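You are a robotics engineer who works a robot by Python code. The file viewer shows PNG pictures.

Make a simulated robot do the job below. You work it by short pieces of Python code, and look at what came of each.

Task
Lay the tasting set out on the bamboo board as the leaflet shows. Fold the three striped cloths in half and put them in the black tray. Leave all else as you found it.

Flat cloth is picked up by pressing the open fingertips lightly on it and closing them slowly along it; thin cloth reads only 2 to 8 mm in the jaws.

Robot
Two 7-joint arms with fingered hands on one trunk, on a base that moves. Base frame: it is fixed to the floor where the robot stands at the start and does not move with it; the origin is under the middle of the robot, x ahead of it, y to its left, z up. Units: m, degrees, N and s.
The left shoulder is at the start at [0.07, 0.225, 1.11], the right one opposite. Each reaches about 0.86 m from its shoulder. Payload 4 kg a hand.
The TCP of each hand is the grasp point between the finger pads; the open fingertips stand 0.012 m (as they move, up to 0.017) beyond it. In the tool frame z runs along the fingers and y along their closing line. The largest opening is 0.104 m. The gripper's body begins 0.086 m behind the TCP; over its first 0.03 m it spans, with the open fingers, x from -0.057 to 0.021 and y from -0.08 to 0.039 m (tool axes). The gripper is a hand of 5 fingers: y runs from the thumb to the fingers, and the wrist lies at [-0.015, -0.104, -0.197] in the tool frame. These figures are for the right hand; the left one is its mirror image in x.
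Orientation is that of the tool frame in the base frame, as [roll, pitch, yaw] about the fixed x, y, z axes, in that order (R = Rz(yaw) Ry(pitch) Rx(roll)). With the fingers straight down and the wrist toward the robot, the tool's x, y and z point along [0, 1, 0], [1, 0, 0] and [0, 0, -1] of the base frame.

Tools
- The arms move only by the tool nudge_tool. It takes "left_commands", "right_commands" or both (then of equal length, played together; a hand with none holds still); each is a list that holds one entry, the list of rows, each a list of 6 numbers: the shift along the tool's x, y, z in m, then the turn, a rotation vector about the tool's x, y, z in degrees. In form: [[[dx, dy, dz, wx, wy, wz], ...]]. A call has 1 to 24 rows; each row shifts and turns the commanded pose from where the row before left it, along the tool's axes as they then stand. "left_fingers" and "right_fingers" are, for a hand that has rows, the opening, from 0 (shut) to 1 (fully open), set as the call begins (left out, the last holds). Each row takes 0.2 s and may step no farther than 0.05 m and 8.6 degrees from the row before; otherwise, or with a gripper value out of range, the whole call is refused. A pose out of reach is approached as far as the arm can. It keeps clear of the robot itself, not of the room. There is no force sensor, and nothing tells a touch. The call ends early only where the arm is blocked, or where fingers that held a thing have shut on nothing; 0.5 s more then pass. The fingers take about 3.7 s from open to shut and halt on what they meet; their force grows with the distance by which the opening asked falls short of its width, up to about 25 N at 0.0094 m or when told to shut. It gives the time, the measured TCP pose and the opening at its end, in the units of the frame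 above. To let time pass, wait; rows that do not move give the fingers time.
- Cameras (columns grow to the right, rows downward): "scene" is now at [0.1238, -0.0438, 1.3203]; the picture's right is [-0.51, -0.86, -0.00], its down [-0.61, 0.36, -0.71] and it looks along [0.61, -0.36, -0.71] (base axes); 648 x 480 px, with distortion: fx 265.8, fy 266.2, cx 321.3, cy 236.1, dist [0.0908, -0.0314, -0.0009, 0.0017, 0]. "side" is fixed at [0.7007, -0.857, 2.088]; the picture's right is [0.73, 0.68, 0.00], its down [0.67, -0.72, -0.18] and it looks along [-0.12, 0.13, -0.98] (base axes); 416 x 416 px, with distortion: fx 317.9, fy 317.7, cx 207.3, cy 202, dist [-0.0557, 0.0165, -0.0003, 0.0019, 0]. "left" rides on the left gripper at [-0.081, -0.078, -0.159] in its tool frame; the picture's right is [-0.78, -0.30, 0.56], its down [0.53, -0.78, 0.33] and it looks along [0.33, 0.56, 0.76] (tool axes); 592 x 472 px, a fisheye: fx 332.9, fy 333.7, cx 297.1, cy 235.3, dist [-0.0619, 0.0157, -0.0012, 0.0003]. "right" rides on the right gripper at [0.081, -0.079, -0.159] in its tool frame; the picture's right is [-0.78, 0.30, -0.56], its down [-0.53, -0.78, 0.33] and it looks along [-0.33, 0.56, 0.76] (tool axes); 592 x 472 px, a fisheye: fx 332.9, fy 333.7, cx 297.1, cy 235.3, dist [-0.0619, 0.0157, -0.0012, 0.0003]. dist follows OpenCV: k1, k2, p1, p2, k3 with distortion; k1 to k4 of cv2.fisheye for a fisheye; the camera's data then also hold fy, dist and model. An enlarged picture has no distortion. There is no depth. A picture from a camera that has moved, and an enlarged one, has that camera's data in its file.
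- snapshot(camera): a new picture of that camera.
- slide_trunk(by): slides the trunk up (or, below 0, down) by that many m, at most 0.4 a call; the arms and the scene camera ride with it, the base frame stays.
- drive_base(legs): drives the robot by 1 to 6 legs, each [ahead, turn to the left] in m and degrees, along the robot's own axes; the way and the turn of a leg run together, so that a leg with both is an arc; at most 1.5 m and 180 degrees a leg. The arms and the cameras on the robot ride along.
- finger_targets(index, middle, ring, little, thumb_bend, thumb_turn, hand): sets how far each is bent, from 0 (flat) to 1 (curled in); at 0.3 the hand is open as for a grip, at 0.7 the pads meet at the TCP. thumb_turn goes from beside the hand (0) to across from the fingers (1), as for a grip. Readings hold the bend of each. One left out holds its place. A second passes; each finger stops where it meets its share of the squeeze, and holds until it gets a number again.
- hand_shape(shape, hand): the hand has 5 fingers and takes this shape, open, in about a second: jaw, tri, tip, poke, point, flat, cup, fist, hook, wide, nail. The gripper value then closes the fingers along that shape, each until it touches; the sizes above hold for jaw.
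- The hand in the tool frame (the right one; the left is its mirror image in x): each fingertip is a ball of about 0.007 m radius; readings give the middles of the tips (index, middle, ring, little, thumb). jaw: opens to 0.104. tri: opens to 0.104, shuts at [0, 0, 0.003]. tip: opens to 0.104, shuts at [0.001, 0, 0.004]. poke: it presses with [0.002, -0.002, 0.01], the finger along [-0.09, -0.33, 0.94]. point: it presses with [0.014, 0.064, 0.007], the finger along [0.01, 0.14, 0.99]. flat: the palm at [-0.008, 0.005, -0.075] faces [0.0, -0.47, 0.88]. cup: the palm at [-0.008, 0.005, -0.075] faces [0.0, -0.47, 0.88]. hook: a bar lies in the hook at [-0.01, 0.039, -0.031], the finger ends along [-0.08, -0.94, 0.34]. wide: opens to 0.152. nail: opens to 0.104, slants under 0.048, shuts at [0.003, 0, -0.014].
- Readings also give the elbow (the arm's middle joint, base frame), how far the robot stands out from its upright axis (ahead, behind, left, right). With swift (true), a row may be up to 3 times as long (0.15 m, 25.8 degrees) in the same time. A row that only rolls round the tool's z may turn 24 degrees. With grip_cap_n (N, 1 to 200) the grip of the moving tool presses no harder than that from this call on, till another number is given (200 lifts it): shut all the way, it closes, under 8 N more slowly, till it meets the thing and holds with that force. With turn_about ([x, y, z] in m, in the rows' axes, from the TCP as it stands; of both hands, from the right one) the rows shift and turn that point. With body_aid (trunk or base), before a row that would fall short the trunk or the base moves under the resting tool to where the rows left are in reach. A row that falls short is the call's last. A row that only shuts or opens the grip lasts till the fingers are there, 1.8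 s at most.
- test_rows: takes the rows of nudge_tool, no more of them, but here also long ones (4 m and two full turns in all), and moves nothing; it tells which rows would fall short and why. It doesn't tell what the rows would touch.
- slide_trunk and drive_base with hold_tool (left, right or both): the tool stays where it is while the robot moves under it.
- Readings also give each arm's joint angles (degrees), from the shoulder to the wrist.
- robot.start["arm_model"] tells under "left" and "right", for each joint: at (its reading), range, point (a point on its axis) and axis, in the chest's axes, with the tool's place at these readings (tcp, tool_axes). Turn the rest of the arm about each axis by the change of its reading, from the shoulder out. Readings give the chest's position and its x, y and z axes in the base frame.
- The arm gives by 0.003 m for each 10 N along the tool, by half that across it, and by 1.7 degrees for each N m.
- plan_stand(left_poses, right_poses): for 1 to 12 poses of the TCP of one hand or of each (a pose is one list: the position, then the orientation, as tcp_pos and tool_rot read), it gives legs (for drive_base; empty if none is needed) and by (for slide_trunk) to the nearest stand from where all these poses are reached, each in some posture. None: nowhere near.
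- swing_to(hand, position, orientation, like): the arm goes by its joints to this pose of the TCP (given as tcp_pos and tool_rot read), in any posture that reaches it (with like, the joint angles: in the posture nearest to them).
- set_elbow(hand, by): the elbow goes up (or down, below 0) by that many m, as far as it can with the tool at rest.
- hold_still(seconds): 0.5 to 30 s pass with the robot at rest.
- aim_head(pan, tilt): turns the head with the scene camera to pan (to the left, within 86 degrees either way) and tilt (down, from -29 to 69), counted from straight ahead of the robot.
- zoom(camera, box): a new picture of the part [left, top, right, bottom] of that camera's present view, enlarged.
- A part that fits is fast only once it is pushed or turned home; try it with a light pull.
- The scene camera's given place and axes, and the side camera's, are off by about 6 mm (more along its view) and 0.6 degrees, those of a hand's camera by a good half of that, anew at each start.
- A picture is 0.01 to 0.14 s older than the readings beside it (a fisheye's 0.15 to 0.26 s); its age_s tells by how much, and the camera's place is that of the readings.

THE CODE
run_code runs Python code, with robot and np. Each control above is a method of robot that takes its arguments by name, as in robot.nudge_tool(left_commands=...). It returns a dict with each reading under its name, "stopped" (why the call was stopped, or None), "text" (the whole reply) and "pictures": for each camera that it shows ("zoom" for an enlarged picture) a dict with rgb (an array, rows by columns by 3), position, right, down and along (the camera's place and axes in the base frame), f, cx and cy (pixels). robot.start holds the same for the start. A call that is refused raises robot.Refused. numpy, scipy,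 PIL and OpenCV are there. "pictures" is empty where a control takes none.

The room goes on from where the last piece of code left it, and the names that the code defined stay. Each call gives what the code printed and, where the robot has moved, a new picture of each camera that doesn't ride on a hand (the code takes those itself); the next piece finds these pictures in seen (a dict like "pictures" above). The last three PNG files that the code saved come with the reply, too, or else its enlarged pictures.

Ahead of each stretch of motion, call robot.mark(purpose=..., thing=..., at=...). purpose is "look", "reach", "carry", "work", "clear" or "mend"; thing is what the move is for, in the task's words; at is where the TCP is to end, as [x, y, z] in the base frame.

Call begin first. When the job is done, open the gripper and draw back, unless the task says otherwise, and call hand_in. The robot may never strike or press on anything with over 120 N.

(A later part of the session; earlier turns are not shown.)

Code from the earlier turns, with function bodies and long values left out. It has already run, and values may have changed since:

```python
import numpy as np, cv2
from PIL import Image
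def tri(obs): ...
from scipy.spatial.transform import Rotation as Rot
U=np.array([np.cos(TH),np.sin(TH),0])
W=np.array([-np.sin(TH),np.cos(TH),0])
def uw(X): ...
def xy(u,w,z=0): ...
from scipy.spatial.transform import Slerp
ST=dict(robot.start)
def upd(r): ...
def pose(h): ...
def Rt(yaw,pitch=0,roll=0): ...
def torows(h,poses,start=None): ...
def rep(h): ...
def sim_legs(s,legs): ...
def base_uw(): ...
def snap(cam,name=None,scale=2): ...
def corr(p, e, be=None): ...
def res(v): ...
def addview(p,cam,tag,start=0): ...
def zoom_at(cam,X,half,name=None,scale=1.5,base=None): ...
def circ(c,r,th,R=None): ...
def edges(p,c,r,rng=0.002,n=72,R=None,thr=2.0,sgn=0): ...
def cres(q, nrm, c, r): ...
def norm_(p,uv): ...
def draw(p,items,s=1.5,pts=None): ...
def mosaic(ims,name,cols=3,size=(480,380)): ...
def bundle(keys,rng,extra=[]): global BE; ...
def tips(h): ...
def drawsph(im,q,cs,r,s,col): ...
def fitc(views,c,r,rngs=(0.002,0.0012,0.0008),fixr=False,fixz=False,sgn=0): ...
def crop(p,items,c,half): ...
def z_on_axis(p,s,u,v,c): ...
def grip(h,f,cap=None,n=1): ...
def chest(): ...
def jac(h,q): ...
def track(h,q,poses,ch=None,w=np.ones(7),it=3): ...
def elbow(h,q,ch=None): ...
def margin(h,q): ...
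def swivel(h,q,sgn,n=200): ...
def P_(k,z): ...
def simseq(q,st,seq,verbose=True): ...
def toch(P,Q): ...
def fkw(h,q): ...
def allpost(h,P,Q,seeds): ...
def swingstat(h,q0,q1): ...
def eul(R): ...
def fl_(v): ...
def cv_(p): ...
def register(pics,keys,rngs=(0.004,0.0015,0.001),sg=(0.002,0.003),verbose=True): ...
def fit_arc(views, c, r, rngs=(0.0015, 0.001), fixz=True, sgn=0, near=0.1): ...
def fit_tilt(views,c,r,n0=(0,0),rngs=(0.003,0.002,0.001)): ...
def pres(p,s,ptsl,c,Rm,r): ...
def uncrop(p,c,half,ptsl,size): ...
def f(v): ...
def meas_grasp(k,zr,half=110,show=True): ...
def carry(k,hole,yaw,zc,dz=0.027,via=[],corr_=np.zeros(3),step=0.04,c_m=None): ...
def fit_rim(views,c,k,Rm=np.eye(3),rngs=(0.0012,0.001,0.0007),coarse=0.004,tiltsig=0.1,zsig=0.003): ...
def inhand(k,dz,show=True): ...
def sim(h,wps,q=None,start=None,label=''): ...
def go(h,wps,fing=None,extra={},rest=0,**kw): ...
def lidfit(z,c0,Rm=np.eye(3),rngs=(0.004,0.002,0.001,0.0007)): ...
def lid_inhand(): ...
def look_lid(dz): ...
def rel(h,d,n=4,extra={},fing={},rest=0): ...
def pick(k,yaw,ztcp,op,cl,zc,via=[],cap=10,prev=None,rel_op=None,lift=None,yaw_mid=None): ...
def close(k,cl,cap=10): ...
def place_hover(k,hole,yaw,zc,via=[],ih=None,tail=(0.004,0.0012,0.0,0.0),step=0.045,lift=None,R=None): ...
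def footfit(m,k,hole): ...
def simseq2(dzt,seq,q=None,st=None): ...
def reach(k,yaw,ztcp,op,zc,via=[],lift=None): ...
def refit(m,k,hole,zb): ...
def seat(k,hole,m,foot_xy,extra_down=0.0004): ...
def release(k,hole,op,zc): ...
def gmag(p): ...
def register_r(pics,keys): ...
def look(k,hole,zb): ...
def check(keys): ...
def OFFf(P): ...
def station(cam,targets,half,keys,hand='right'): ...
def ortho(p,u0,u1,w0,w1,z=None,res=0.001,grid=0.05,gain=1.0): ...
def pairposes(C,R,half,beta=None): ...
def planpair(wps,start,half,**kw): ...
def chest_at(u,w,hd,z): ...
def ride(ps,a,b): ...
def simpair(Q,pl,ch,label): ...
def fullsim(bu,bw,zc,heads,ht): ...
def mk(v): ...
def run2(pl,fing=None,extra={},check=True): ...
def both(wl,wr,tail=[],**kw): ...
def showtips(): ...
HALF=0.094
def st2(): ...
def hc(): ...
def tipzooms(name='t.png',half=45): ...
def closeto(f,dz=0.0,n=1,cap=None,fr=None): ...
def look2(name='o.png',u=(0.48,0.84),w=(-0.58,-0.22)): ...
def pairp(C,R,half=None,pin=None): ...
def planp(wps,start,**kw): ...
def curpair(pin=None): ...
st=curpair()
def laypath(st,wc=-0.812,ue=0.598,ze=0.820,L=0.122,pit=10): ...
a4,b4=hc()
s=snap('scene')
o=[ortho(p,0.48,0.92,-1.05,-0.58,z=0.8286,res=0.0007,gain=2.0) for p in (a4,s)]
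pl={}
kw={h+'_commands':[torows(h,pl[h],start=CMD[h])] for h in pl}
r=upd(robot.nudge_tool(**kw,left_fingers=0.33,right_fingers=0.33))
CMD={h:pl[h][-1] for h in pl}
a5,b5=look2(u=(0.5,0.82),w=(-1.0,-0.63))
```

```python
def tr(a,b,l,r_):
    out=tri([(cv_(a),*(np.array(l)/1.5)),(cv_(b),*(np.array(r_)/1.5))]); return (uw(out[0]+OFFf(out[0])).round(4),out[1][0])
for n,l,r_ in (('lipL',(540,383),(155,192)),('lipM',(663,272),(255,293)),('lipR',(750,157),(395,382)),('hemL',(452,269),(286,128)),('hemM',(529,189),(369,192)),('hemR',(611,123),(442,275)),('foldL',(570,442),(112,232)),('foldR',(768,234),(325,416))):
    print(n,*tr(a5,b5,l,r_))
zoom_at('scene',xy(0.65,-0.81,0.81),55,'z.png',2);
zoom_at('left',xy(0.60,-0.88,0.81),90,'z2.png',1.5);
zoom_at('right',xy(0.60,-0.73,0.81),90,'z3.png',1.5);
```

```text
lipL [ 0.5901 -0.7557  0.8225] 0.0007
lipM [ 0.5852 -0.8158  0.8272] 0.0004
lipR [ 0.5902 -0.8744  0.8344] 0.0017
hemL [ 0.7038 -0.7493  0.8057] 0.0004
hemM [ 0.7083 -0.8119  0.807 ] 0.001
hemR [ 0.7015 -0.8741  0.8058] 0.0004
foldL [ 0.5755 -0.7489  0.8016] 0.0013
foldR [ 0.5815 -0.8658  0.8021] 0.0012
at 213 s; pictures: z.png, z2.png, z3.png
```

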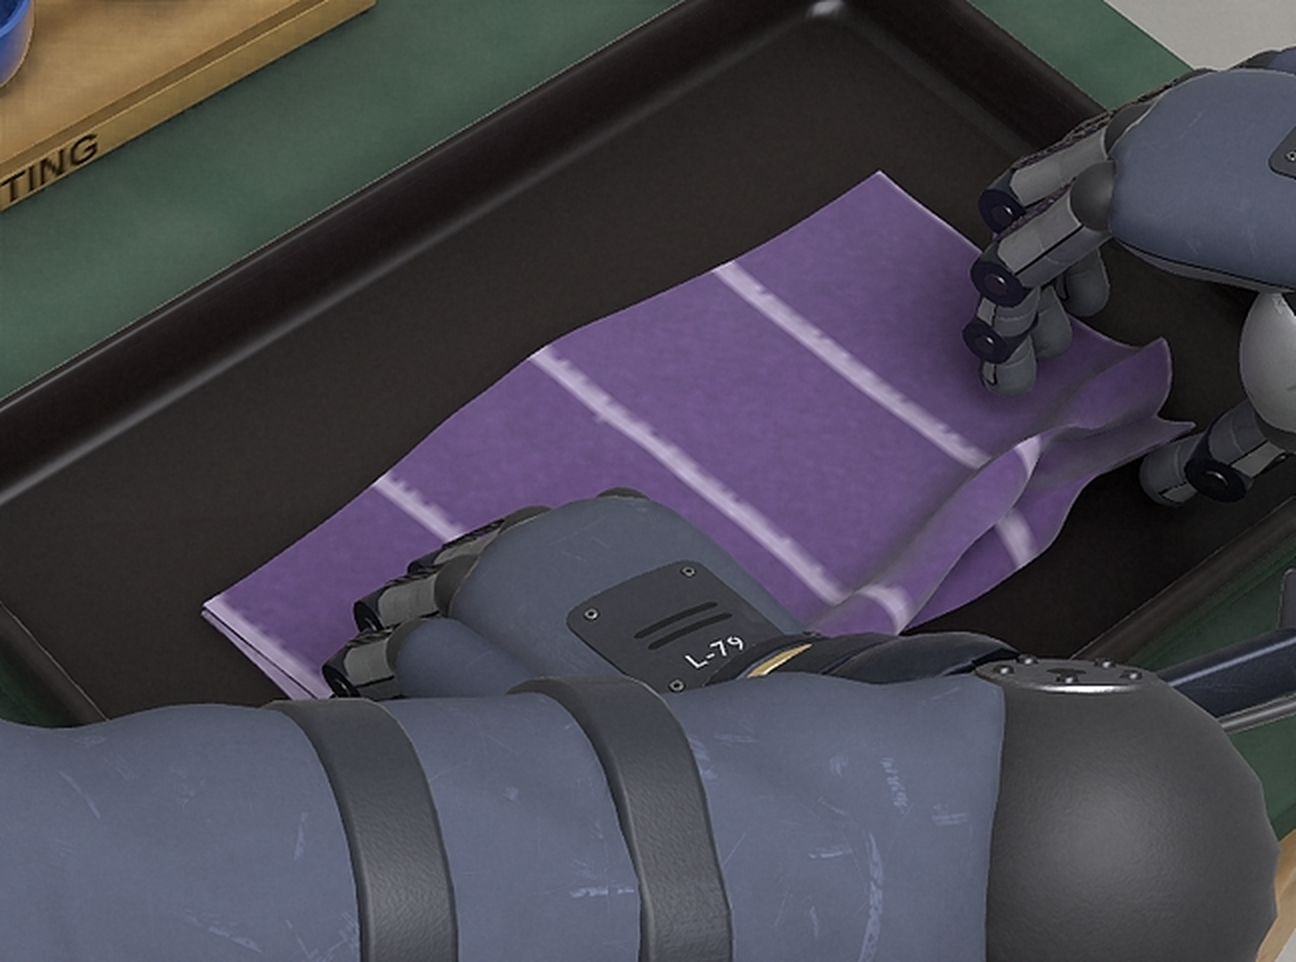

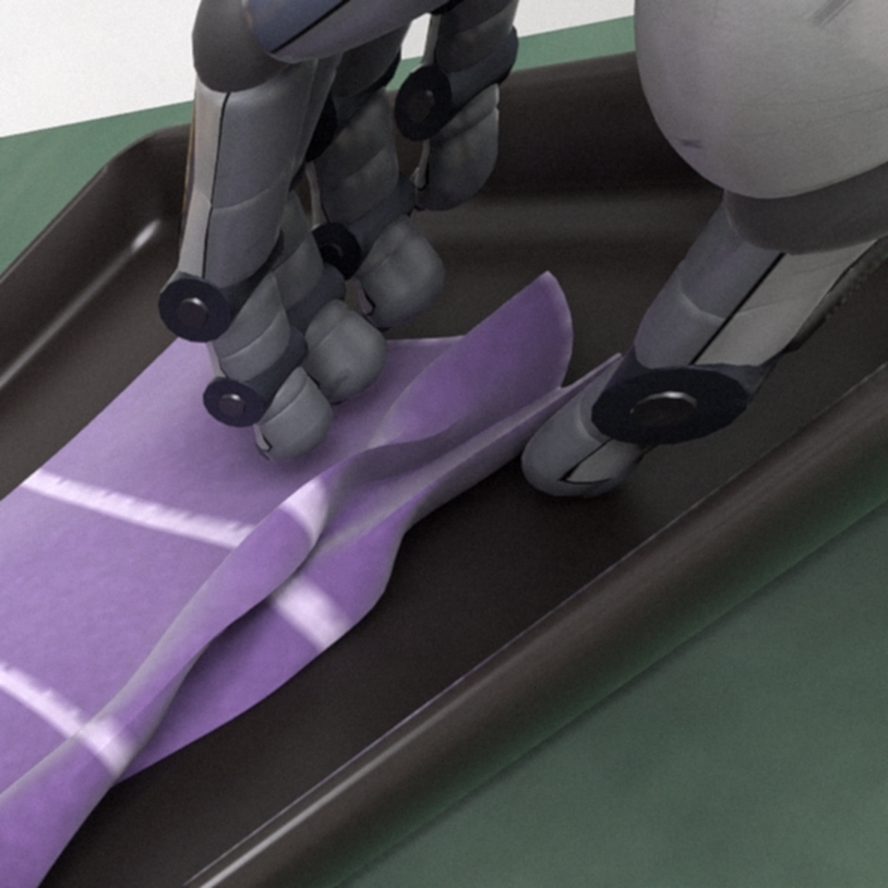

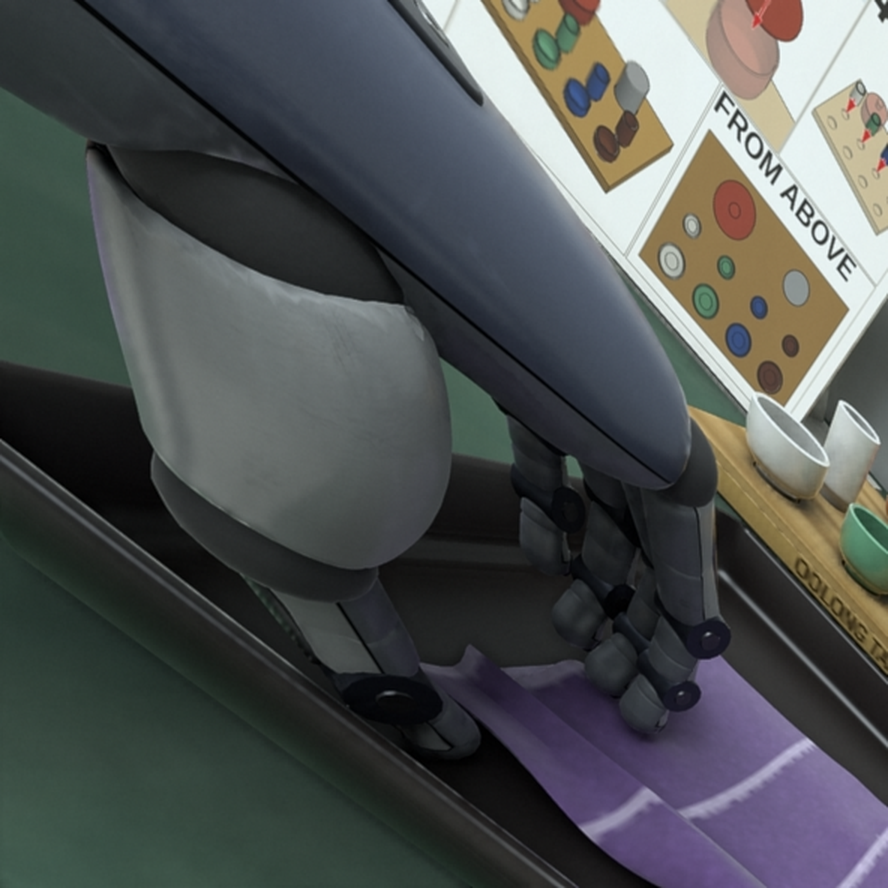

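```python
Z0={'left':np.zeros(3),'right':np.zeros(3)}
def tipposes(u,wc,z,pit,yf):
    # pair poses that put the finger tips (tool y=yf, z=0.004) at u,z
    o=pairposes(xy(u,wc,z),Rt(0,pit),HALF); out={}
    for h,(p,R) in o.items():
        d=R@np.array([0,yf,0.004]); d=d-W*(d@W); out[h]=(p-d,R)
    return out
def prepose(Ct,yaw,hd_next):
    bu,bw,hd=base_uw(); zc=chest()[0][2]
    return ride((Ct,Rt(yaw)),chest_at(bu,bw,hd_next,zc),chest_at(bu,bw,hd,zc))
print([uw(tips(h)[0]).round(4) for h in ('left','right')],[uw(tips(h)[4]).round(4) for h in ('left','right')])
wc=-0.813
seq=[(0.624,0.8245,4,0.027),(0.628,0.8245,-4,0.030),(0.630,0.824,-12,0.033),(0.628,0.823,-19,0.036),(0.618,0.8225,-21,0.037),(0.602,0.8225,-21,0.037),(0.586,0.8225,-21,0.037),(0.574,0.824,-21,0.037),(0.571,0.832,-19,0.037),(0.574,0.850,-15,0.037)]
br=[tipposes(u,wc,z,p_,yf) for u,z,p_,yf in seq]
for (u,z,p_,yf),b in zip(seq,br):
    P,R=b['left']; print(uw(P).round(3),'thumb',uw(P+R@[0,-yf,0.003]).round(3))
Cb=(br[-1]['left'][0]+br[-1]['right'][0])/2
for hn in (6,12,18):
    Cp,Rp=prepose(xy(0.658,-0.105,0.875),-2,hn)
    pl2=planpair([(Cb+U*0.015+np.array([0,0,0.035])+W*0.02,Rt(-5,-8)),(Cp,Rp)],(Cb,Rt(0,-15)),HALF,step=0.04,astep=7,slow_start=0.6)
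    Q={h:np.array(ST[h+'_joint angles']) for h in ('left','right')}; ch=chest(); bu,bw,hd=base_uw()
    simpair(Q,{h:[b[h] for b in br] for h in Q},ch,'brush'); simpair(Q,pl2,ch,f'in {hn} n={len(pl2["left"])}')
    c2=chest_at(bu,bw,hn,ch[0][2]); C2=xy(0.658,-0.105,0.81)
    simpair(Q,planpair([(C2,None)],(xy(0.658,-0.105,0.875),Rt(-2)),HALF),c2,'  down')
    simpair(Q,planpair([(C2+[0,0,0.18],None)],(C2,Rt(-2)),HALF),c2,'  lift')
    c3=chest_at(bu,bw,-38,ch[0][2]); st=ride((C2+[0,0,0.18],Rt(-2)),c2,c3)
    simpair(Q,planpair(laypath(st),st,HALF),c3,'  lay')
```

```text
[array([ 0.617 , -0.7274,  0.8241]), array([ 0.6169, -0.8974,  0.8223])] [array([ 0.5647, -0.7126,  0.8149]), array([ 0.5712, -0.9114,  0.8147])]
[ 0.597 -0.719  0.827] thumb [ 0.571 -0.714  0.822]
[ 0.599 -0.719  0.831] thumb [ 0.569 -0.714  0.83 ]
[ 0.599 -0.719  0.835] thumb [ 0.567 -0.713  0.838]
[ 0.596 -0.719  0.838] thumb [ 0.561 -0.713  0.847]
[ 0.585 -0.719  0.839] thumb [ 0.55  -0.713  0.85 ]
[ 0.569 -0.719  0.839] thumb [ 0.534 -0.713  0.85 ]
[ 0.553 -0.719  0.839] thumb [ 0.518 -0.713  0.85 ]
[ 0.541 -0.719  0.841] thumb [ 0.506 -0.713  0.851]
[ 0.538 -0.719  0.848] thumb [ 0.502 -0.713  0.857]
[ 0.54  -0.719  0.863] thumb [ 0.504 -0.713  0.87 ]
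brush l err 0.0000 [ 53.  -9. -79.  69.  27. -94. 103.] el [ 0.6  -0.39  1.09] margin j2 12
brush r err 0.0001 [ 46.  35. -42.  64.  65. -73. -36.] el [ 0.22 -0.8   1.1 ] margin j4 38
in 6 n=13 l err 0.0000 [ 55.  69. -92. 120.  26. -42.  59.] el [ 0.72 -0.01  1.2 ] margin j6 15
in 6 n=13 r err 0.0000 [ 21.   2. -62. 105. -12. -94.  58.] el [ 0.27 -0.61  0.98] margin j6 21
  down l err 0.0000 [ 48.  64. -92. 110.  16. -36.  65.] el [0.38 0.22 1.17] margin j4 26
  down r err 0.0000 [ 18.   3. -64.  96. -15. -83.  63.] el [ 0.45 -0.52  0.97] margin j6 23
  lift l err 0.0000 [ 69.  77. -87. 130.  47. -52.  49.] el [0.35 0.24 1.25] margin j4 14
  lift r err 0.0000 [  29.   -4.  -57.  114.   -9. -112.   52.] el [ 0.5  -0.47  1.  ] margin j6 3
  lay l err 0.0000 [ 55. -14. -99.  57.  16. -91. 112.] el [ 0.58 -0.41  1.1 ] margin j2 9
  lay r err 0.0006 [ 33.  26. -22.  58.  71. -54. -60.] el [ 0.22 -0.75  1.04] margin j6 5
brush l err 0.0000 [ 53.  -9. -79.  69.  27. -94. 103.] el [ 0.6  -0.39  1.09] margin j2 12
brush r err 0.0001 [ 46.  35. -42.  64.  65. -73. -36.] el [ 0.22 -0.8   1.1 ] margin j4 38
in 12 n=12 l err 0.0000 [ 58.  61. -92. 116.  31. -43.  54.] el [ 0.73 -0.05  1.19] margin j6 15
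in 12 n=12 r err 0.0001 [ 20.   7. -59. 109. -13. -96.  61.] el [ 0.24 -0.62  0.97] margin j6 19
  down l err 0.0000 [ 51.  57. -93. 107.  22. -37.  58.] el [0.36 0.21 1.15] margin j4 29
  down r err 0.0000 [ 17.   8. -61. 100. -15. -85.  65.] el [ 0.47 -0.52  0.97] margin j6 20
  lift l err 0.0000 [ 72.  67. -88. 126.  49. -54.  46.] el [0.34 0.24 1.24] margin j4 18
  lift r err 0.0000 [  22.   -4.  -50.  119.  -17. -113.   45.] el [ 0.49 -0.45  0.98] margin j6 1
  lay l err 0.0000 [ 55. -14. -99.  57.  17. -91. 113.] el [ 0.58 -0.42  1.1 ] margin j2 9
  lay r err 0.0006 [ 32.  22. -14.  58.  65. -58. -62.] el [ 0.23 -0.74  1.03] margin j6 4
brush l err 0.0000 [ 53.  -9. -79.  69.  27. -94. 103.] el [ 0.6  -0.39  1.09] margin j2 12
brush r err 0.0001 [ 46.  35. -42.  64.  65. -73. -36.] el [ 0.22 -0.8   1.1 ] margin j4 38
in 18 n=12 l err 0.0000 [ 60.  53. -93. 111.  34. -44.  49.] el [ 0.74 -0.1   1.17] margin j6 15
in 18 n=12 r err 0.0001 [ 17.  12. -56. 113. -13. -98.  64.] el [ 0.22 -0.64  0.97] margin j6 17
  down l err 0.0000 [ 54.  49. -94. 102.  27. -38.  51.] el [0.35 0.2  1.14] margin j4 34
  down r err 0.0000 [ 14.  13. -58. 104. -15. -87.  68.] el [ 0.49 -0.53  0.97] margin j6 18
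  lift l err 0.0000 [ 74.  58. -89. 122.  51. -54.  44.] el [0.34 0.24 1.23] margin j4 22
  lift r err 0.0006 [  16.   -5.  -42.  124.  -24. -113.   39.] el [ 0.47 -0.43  0.97] margin j6 1
  lay l err 0.0000 [  55.  -14. -100.   57.   17.  -91.  113.] el [ 0.58 -0.42  1.1 ] margin j2 9
  lay r err 0.0005 [ 31.  19.  -7.  58.  60. -61. -64.] el [ 0.24 -0.73  1.02] margin j6 3
at 213 s; pictures: none, as the robot has not moved
```

```python
Cr=Cb+U*0.012+np.array([0,0,0.032])+W*0.015
up=[pairposes(Cb+U*0.005+np.array([0,0,0.02])+W*0.006,Rt(-1,-11),HALF),pairposes(Cr,Rt(-3,-8),HALF)]
pl={h:[b[h] for b in br+up] for h in ('left','right')}
robot.mark(purpose='work',thing='purple striped cloth',at=[float(x) for x in Cr])
def runc(pl,fing=None,check=True,**extra):
    global CMD
    kw={h+'_commands':[torows(h,pl[h],start=CMD[h])] for h in pl}
    if check:
        t=robot.test_rows(**kw)['text']
        if 'fall short' in t: print(t); raise RuntimeError('short')
    if fing is not None:
        for h in pl: kw[h+'_fingers']=float(fing)
    r=upd(robot.nudge_tool(**kw,**extra))
    for h in pl: CMD[h]=pl[h][-1] if r['stopped'] is None else pose(h)
    print('t',ST['clock'],r['stopped'])
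    for h in pl: print('  ',h,uw(pose(h)[0]).round(4),'err',(uw(pose(h)[0]-pl[h][-1][0])*1e3).round(1),'gap',ST[h+'_finger_gap'],ST[h+'_joint angles'])
    return r
runc(pl,0.55)
a6,b6=look2(u=(0.5,0.82),w=(-1.0,-0.63))
zoom_at('scene',xy(0.65,-0.81,0.81),55,'z.png',2);
```

```text
t 216.5 None
   left [ 0.5567 -0.7048  0.895 ] err [-0.  -0.6 -0.3] gap 0.057 [62.9, -5.5, -90.5, 77.9, 35.3, -95.7, 109.8]
   right [ 0.5473 -0.892   0.8956] err [ 0.4 -0.1  0.3] gap 0.0564 [41.9, 39.2, -39.4, 76.1, 66.7, -68.9, -28.2]
at 217 s; pictures: scene, side, o.png, h.png, z.png
```

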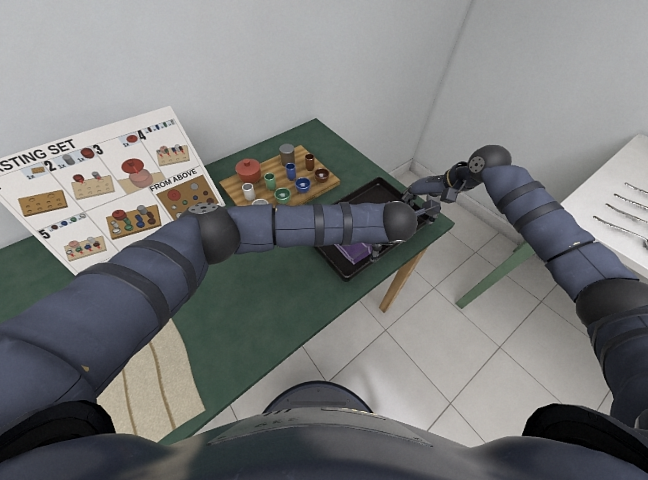

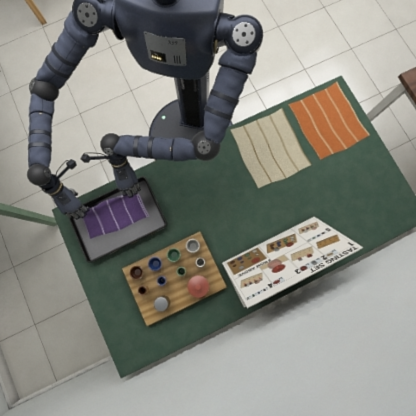

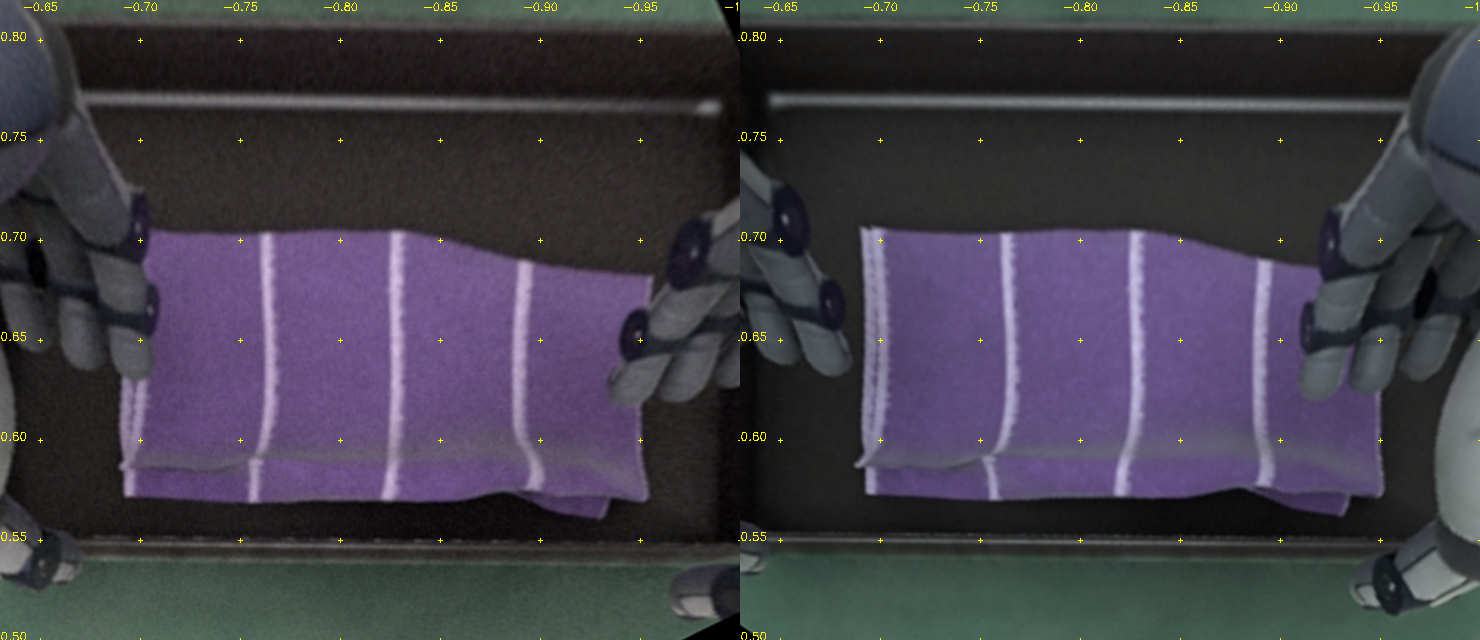

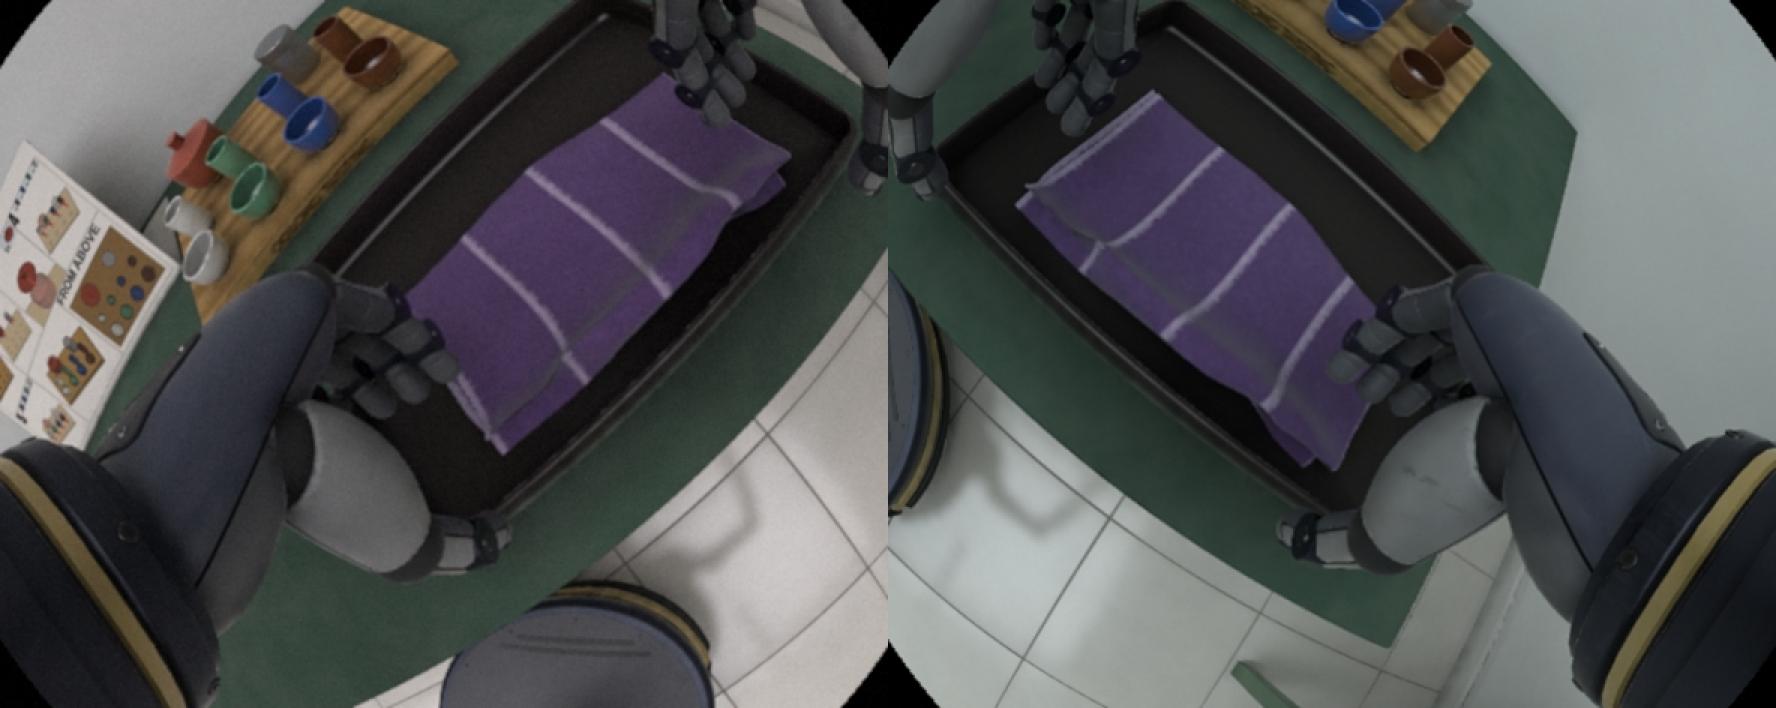

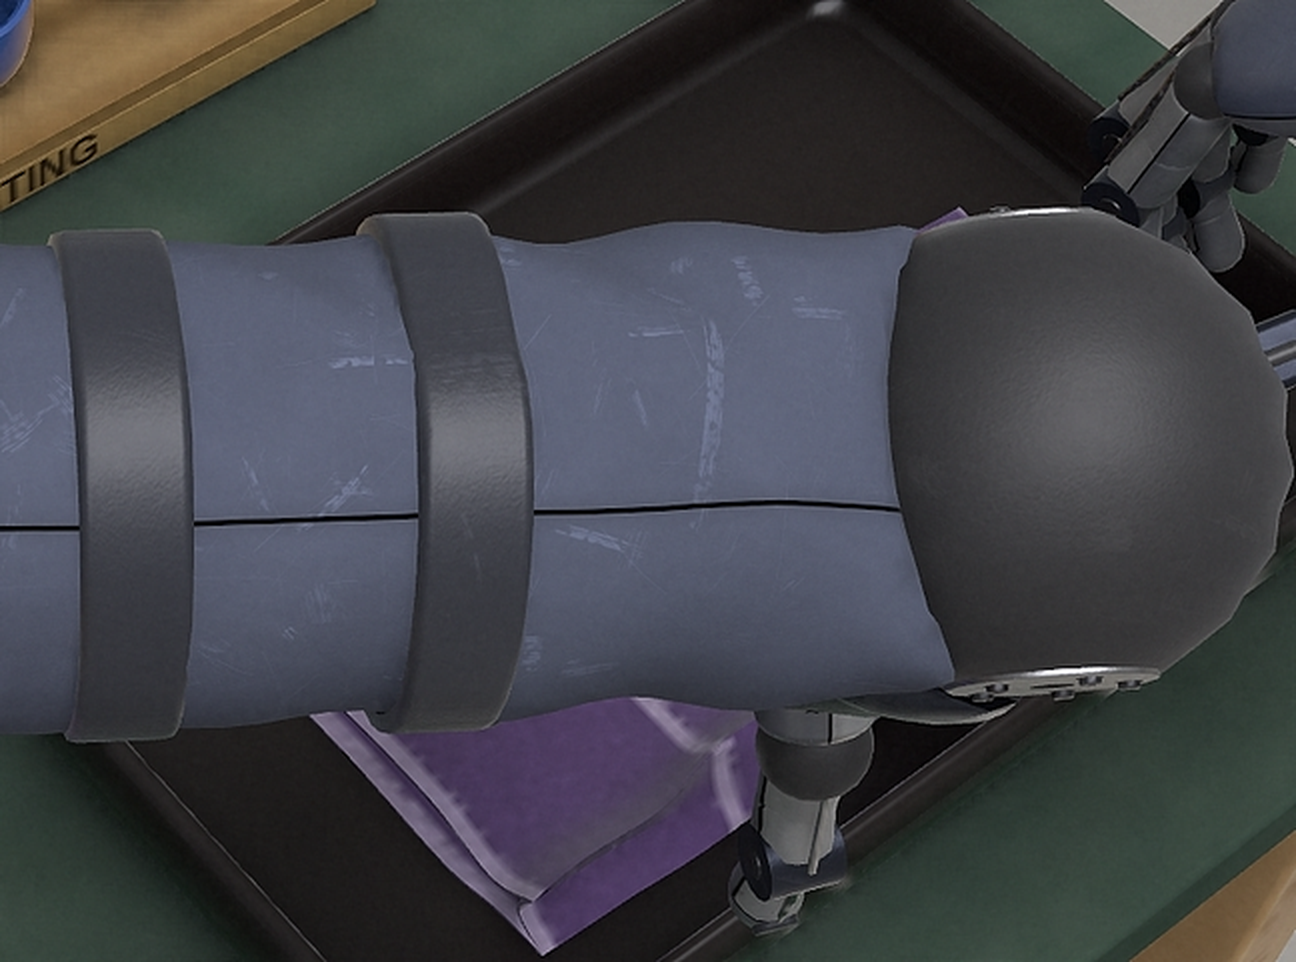

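```python
HN=8
Ct=xy(0.657,-0.104,0.875)
robot.mark(purpose='reach',thing='cream striped cloth',at=[float(x) for x in xy(0.657,-0.104,0.811)])
Cp,Rp=prepose(Ct,-2,HN)
pl=planpair([((Cr+Cp)/2+[0,0,0.012],Rot.from_matrix([Rt(-3,-8),Rp]).mean().as_matrix()),(Cp,Rp)],(Cr,Rt(-3,-8)),HALF,step=0.042,astep=7,slow_start=0.4,slow_end=0.35)
print(len(pl['left']),uw(Cp))
runc(pl)
r=upd(robot.drive_base(legs=[[0.0,float(HN-base_uw()[2])]])); print(r['stopped'],base_uw(),ST['clock']); rep('left'); rep('right')
CMD={h:pose(h) for h in CMD}
a7,b7=look2(u=(0.48,0.84),w=(-0.29,0.07))
```

```text
11 [ 0.681  -0.4662  0.875 ]
t 219.3 None
   left [ 0.7513 -0.4036  0.8751] err [0.  0.2 0.1] gap 0.057 [68.1, 66.3, -106.4, 118.7, 24.9, -39.8, 64.6]
   right [ 0.6106 -0.5286  0.8751] err [-0.1  0.   0.1] gap 0.0564 [21.1, 4.1, -61.6, 106.4, -12.1, -95.1, 59.8]
None [ 0.2473 -0.3093  8.3069] 222.0
left tcp [ 0.6609 -0.0086  0.875 ] yaw -11.6 z [ 0.001  -0.0038 -1.    ] gap 0.057 elbow [0.3786 0.2332 1.218 ] q [68.0, 66.1, -106.3, 118.6, 24.9, -39.9, 64.7] t 222.0 stopped None
right tcp [ 0.655  -0.1961  0.8751] yaw 8.5 z [-0.0015 -0.002  -1.    ] gap 0.0564 elbow [ 0.4769 -0.511   0.9751] q [21.1, 4.0, -61.6, 106.4, -12.1, -95.0, 59.7] t 222.0 stopped None
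at 222 s; pictures: scene, side, o.png, h.png
```

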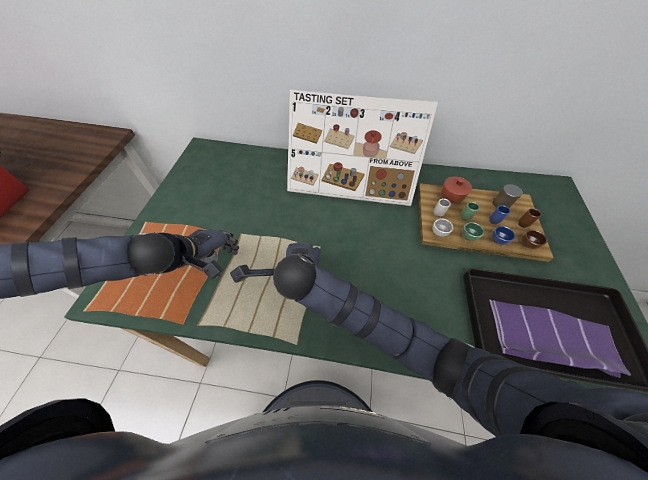

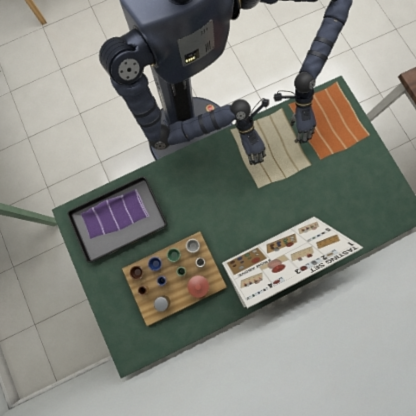

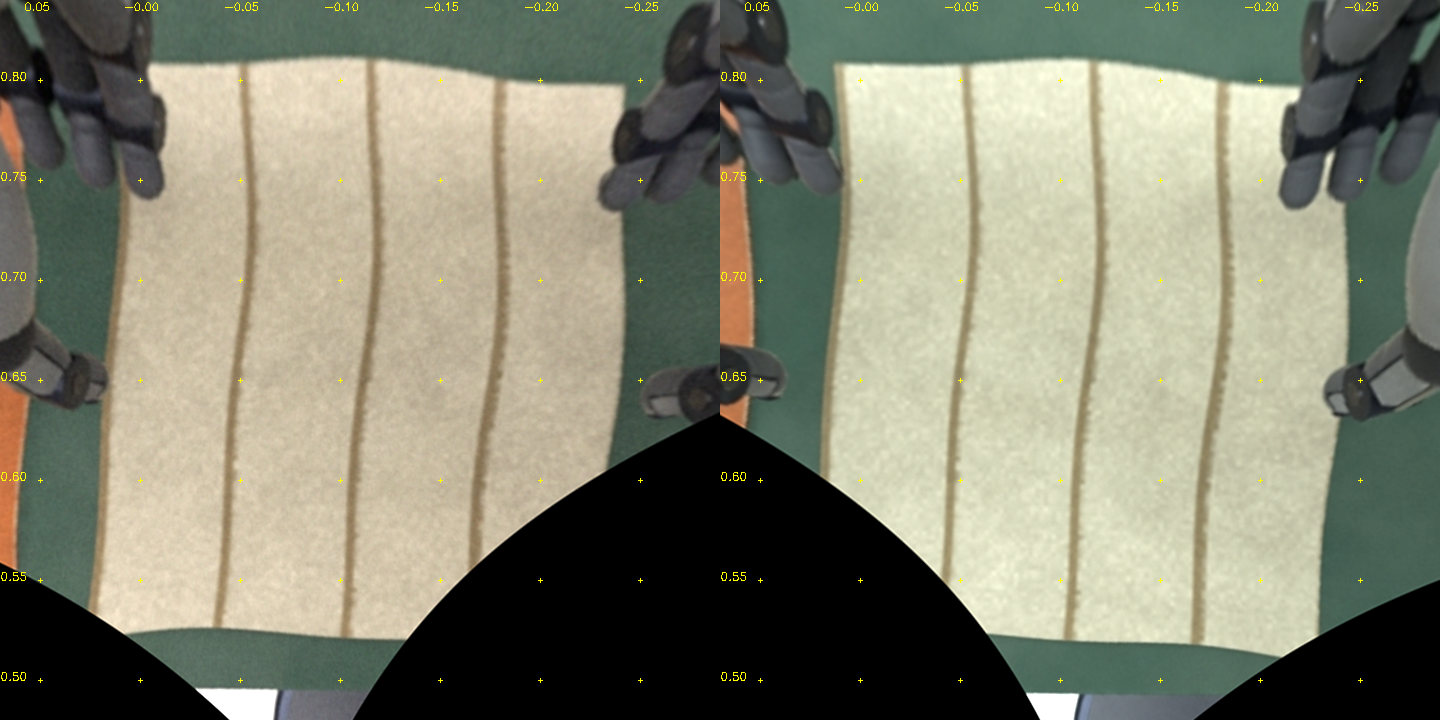

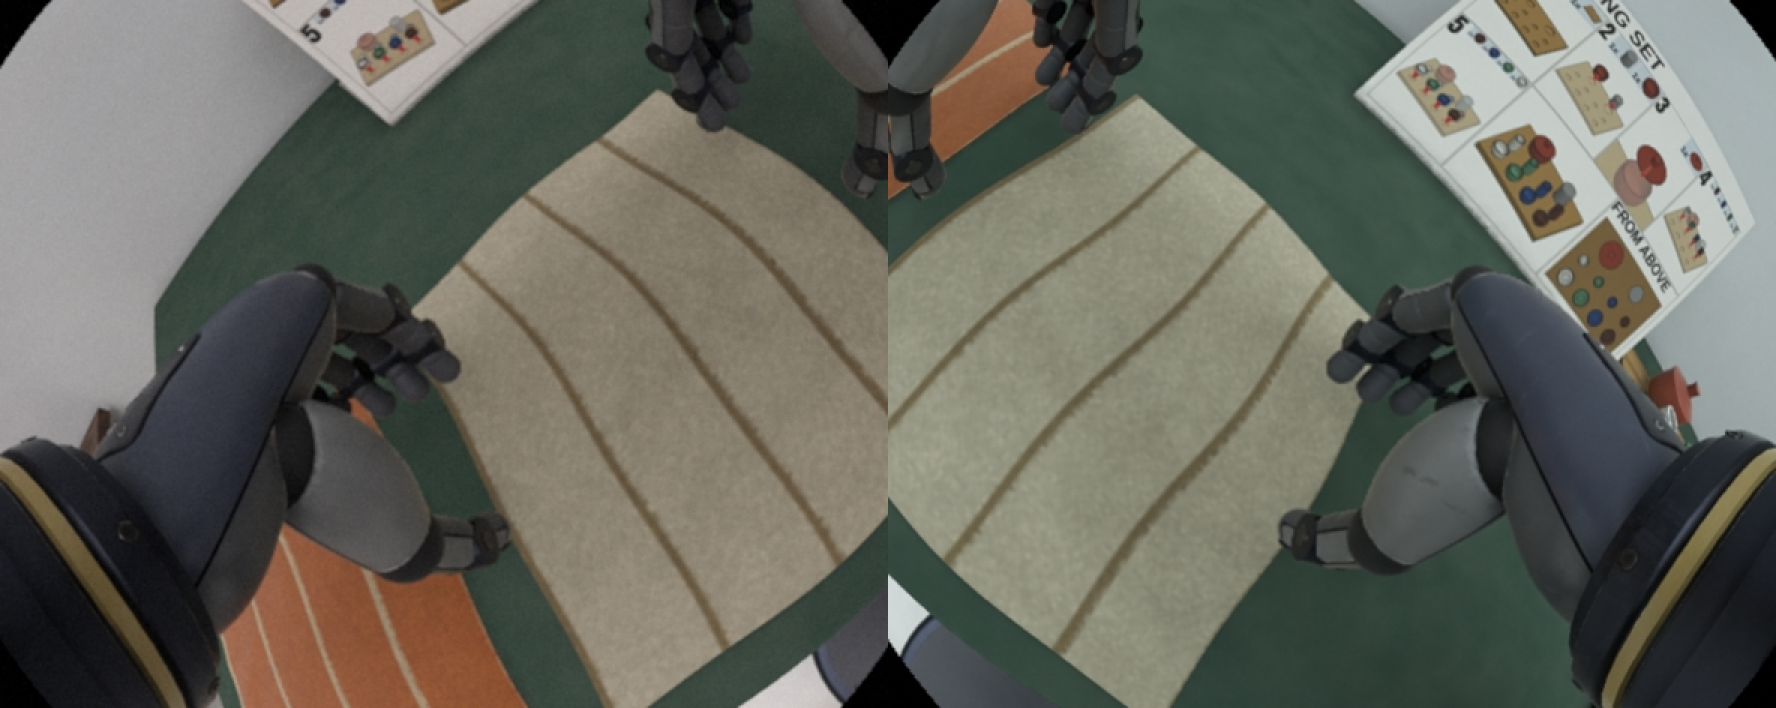

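```python
Cc=xy(0.6575,-0.109,0.8106); YW=-3.2
def descend(Cc,YW,pit=-0.4):
    pp=pairposes(Cc,Rt(YW,pit),HALF); pl={}
    for h in ('left','right'):
        p,R=pose(h); q,Q=pp[h]; q=q+[0,0,0.0004 if h=='right' else 0]; dz=p[2]-q[2]
        sl=Slerp([0,1],Rot.from_matrix([R,Q]))
        pl[h]=[(np.r_[p[:2]+g*(q-p)[:2],q[2]+dz*f],sl(g).as_matrix()) for f,g in ((0.84,0.3),(0.56,0.7),(0.3,1),(0.13,1),(0.04,1),(0,1),(0,1))]
    return pl
runc(descend(Cc,YW)); st2()
```

```text
t 223.5 None
   left [ 0.6634 -0.0159  0.8124] err [ 0.7 -0.8  1.8] gap 0.057 [58.8, 60.2, -104.6, 109.4, 16.0, -35.0, 69.1]
   right [ 0.652  -0.2028  0.8126] err [-0.2  0.   1.6] gap 0.0567 [17.0, 5.6, -62.7, 98.9, -15.6, -85.6, 64.2]
left dz mm 1.8 rot [-0.49 -0.23 -0.01] gap 0.057 tipz [0.8084 0.8084 0.8124 0.8098] y [ 0.0351  0.0363  0.0357 -0.0372] z [ 0.0041  0.004  -0.0001  0.0025]
right dz mm 1.6 rot [-0.39 -0.17 -0.11] gap 0.0567 tipz [0.8079 0.8084 0.8123 0.8089] y [ 0.0347  0.035   0.0362 -0.0378] z [0.0047 0.0042 0.0003 0.0037]
at 224 s; pictures: scene, side
```

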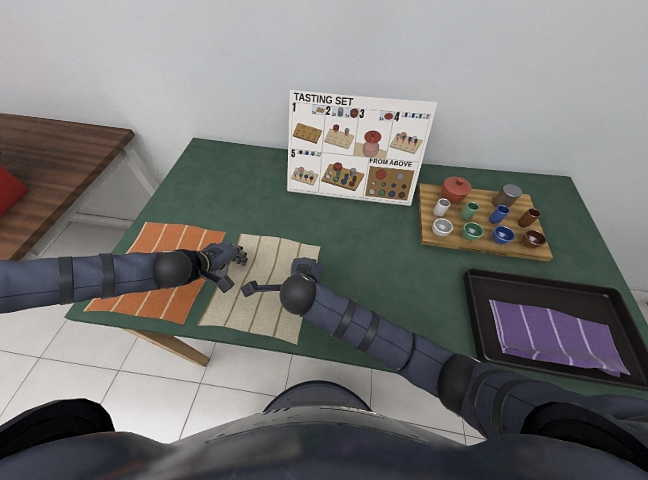

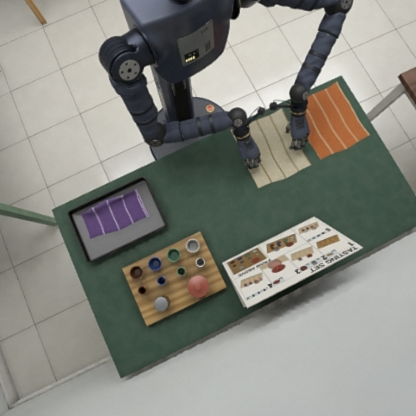

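```python
def pinch(dp=0.5,dz=0.0):
    pl={}
    for h in ('left','right'):
        q,Q=CMD[h]; Q2=Q@Rot.from_euler('x',-dp,degrees=True).as_matrix(); pl[h]=[(q+[0,0,dz],Q2)]*3
    r=runc(pl,0.0,check=False,grip_cap_n=25); st2(); return r
print(uw(Rt(0,5)[:,2]),uw((Rt(0,0)@Rot.from_euler('x',-5,degrees=True).as_matrix())[:,2]))
pinch(0.5)
a8,b8=look2(u=(0.48,0.84),w=(-0.29,0.07))
```

```text
[ 0.0872 -0.     -0.9962] [ 0.0872 -0.     -0.9962]
t 224.6 None
   left [ 0.6632 -0.0159  0.8127] err [ 0.4 -0.8  2.1] gap 0.0411 [58.6, 60.4, -104.4, 109.5, 15.5, -34.9, 69.3]
   right [ 0.652  -0.2024  0.8129] err [-0.3  0.4  1.9] gap 0.0405 [17.1, 5.6, -62.7, 99.0, -15.5, -85.6, 64.2]
left dz mm 2.1 rot [-0.19 -0.23 -0.01] gap 0.0411 tipz [0.8083 0.8098 0.8123 0.8097] y [ 0.0272  0.0253  0.0217 -0.0315] z [0.0046 0.003  0.0004 0.0028]
right dz mm 1.9 rot [ 0.11 -0.17 -0.21] gap 0.0405 tipz [0.8088 0.8084 0.8119 0.8104] y [ 0.0242  0.0264  0.023  -0.0325] z [0.0041 0.0045 0.001  0.0025]
at 225 s; pictures: scene, side, o.png, h.png
```

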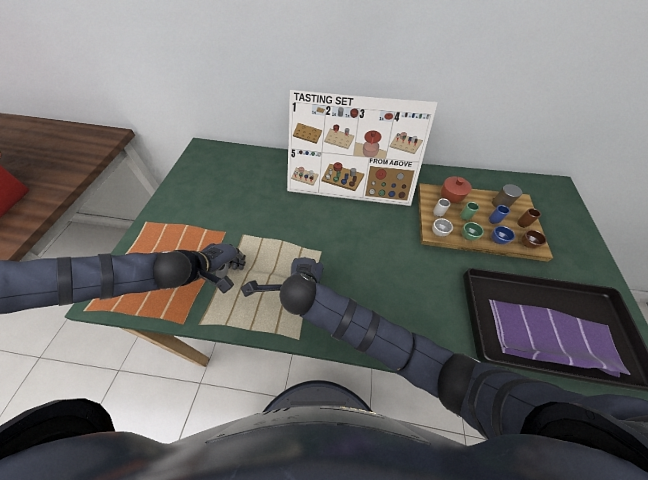

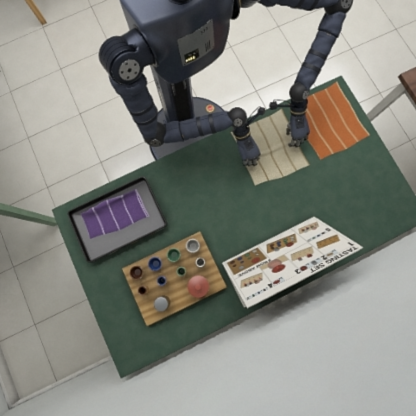

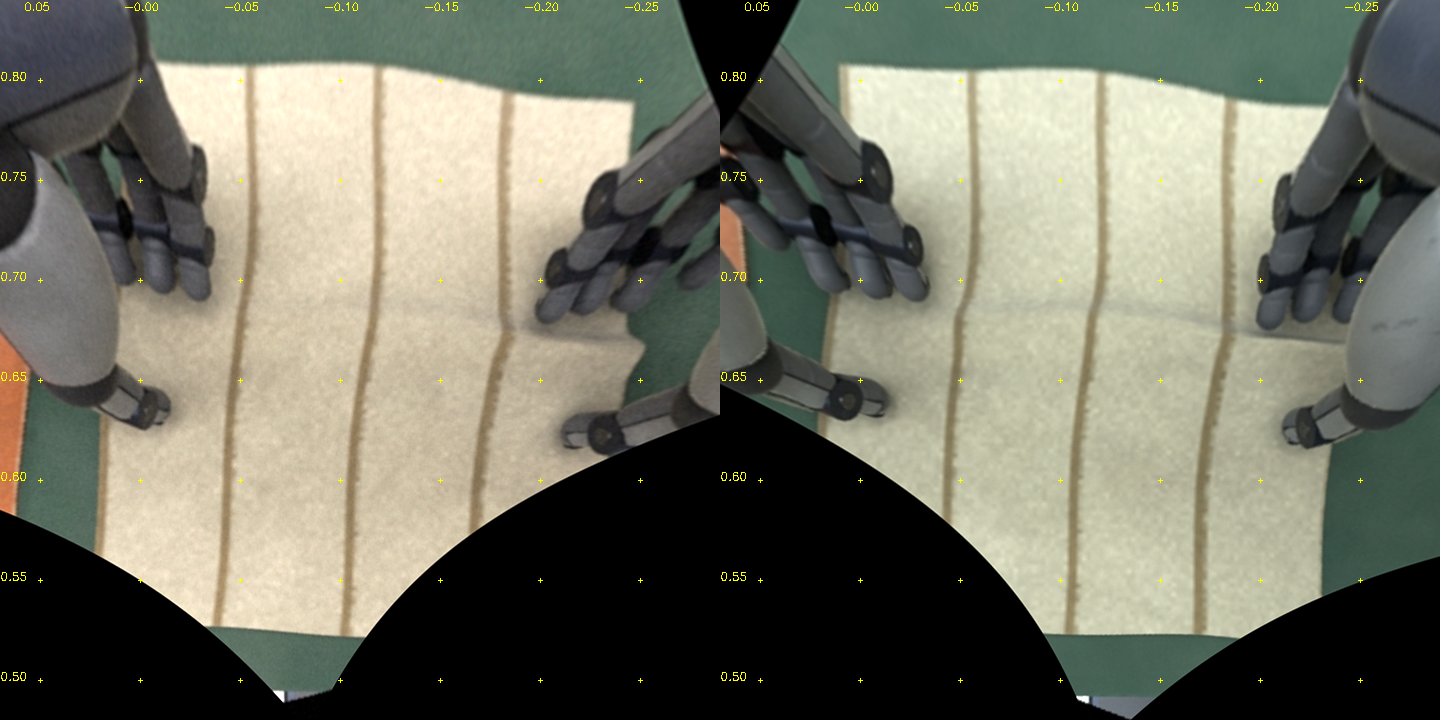

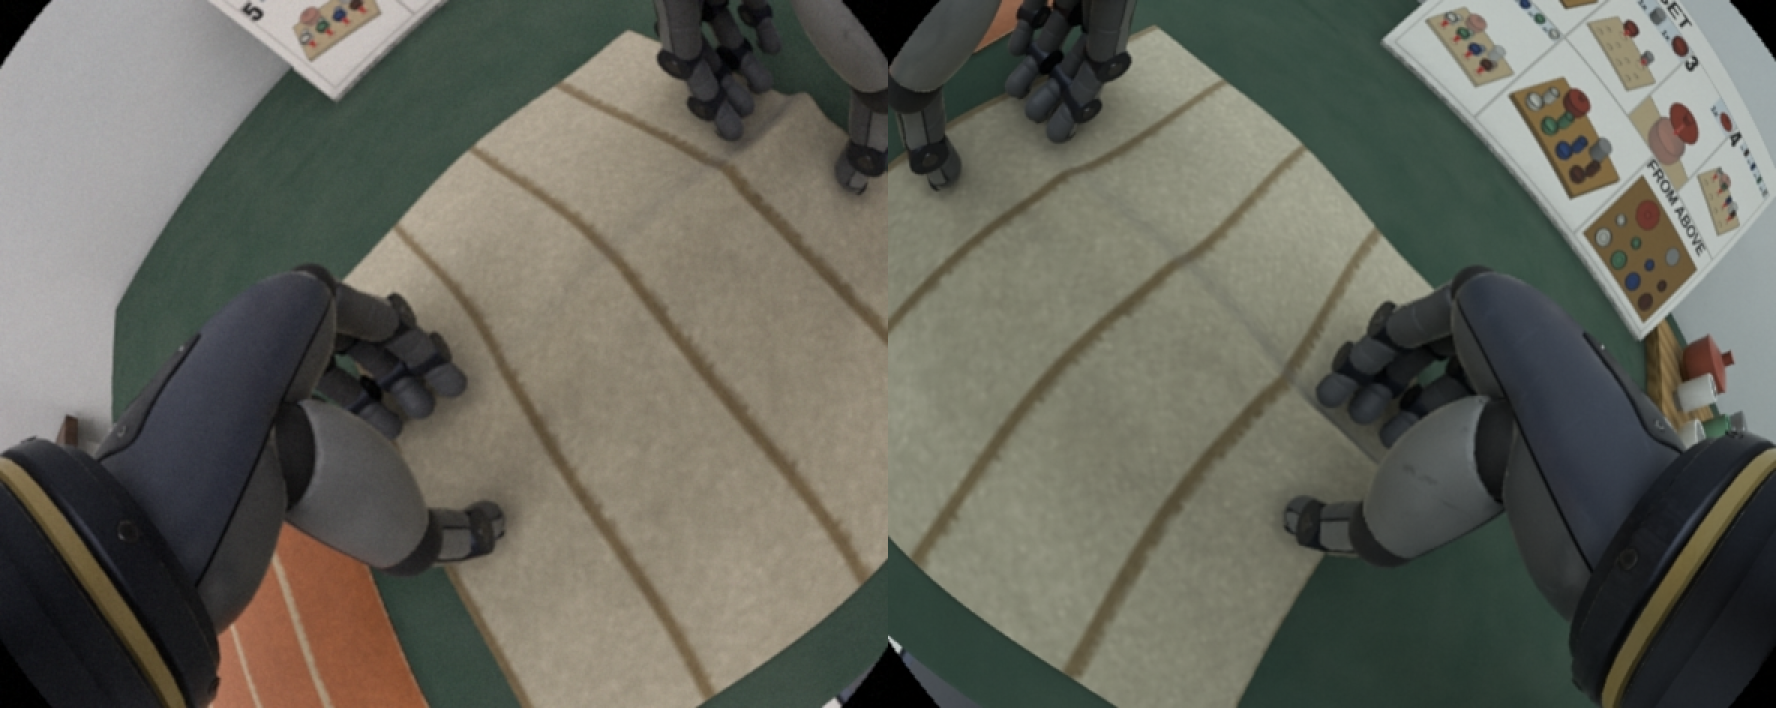

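```python
closeto(0.0,n=2)
a8,b8=look2(u=(0.48,0.84),w=(-0.29,0.07))
```

```text
t 228.0 None
left dz mm 1.8 rot [-0.09 -0.23 -0.01] gap 0.0 tipz [0.8071 0.8098 0.8123 0.8104] y [ 0.0049 -0.0018  0.0007  0.0014] z [0.0053 0.0025 0.     0.002 ]
right dz mm 2.1 rot [-0.19  0.13  0.09] gap 0.0 tipz [0.8091 0.8096 0.8131 0.81  ] y [ 0.0056  0.0046  0.0002 -0.0041] z [ 0.0041  0.0035 -0.0001  0.0031]
at 228 s; pictures: scene, side, o.png, h.png
```

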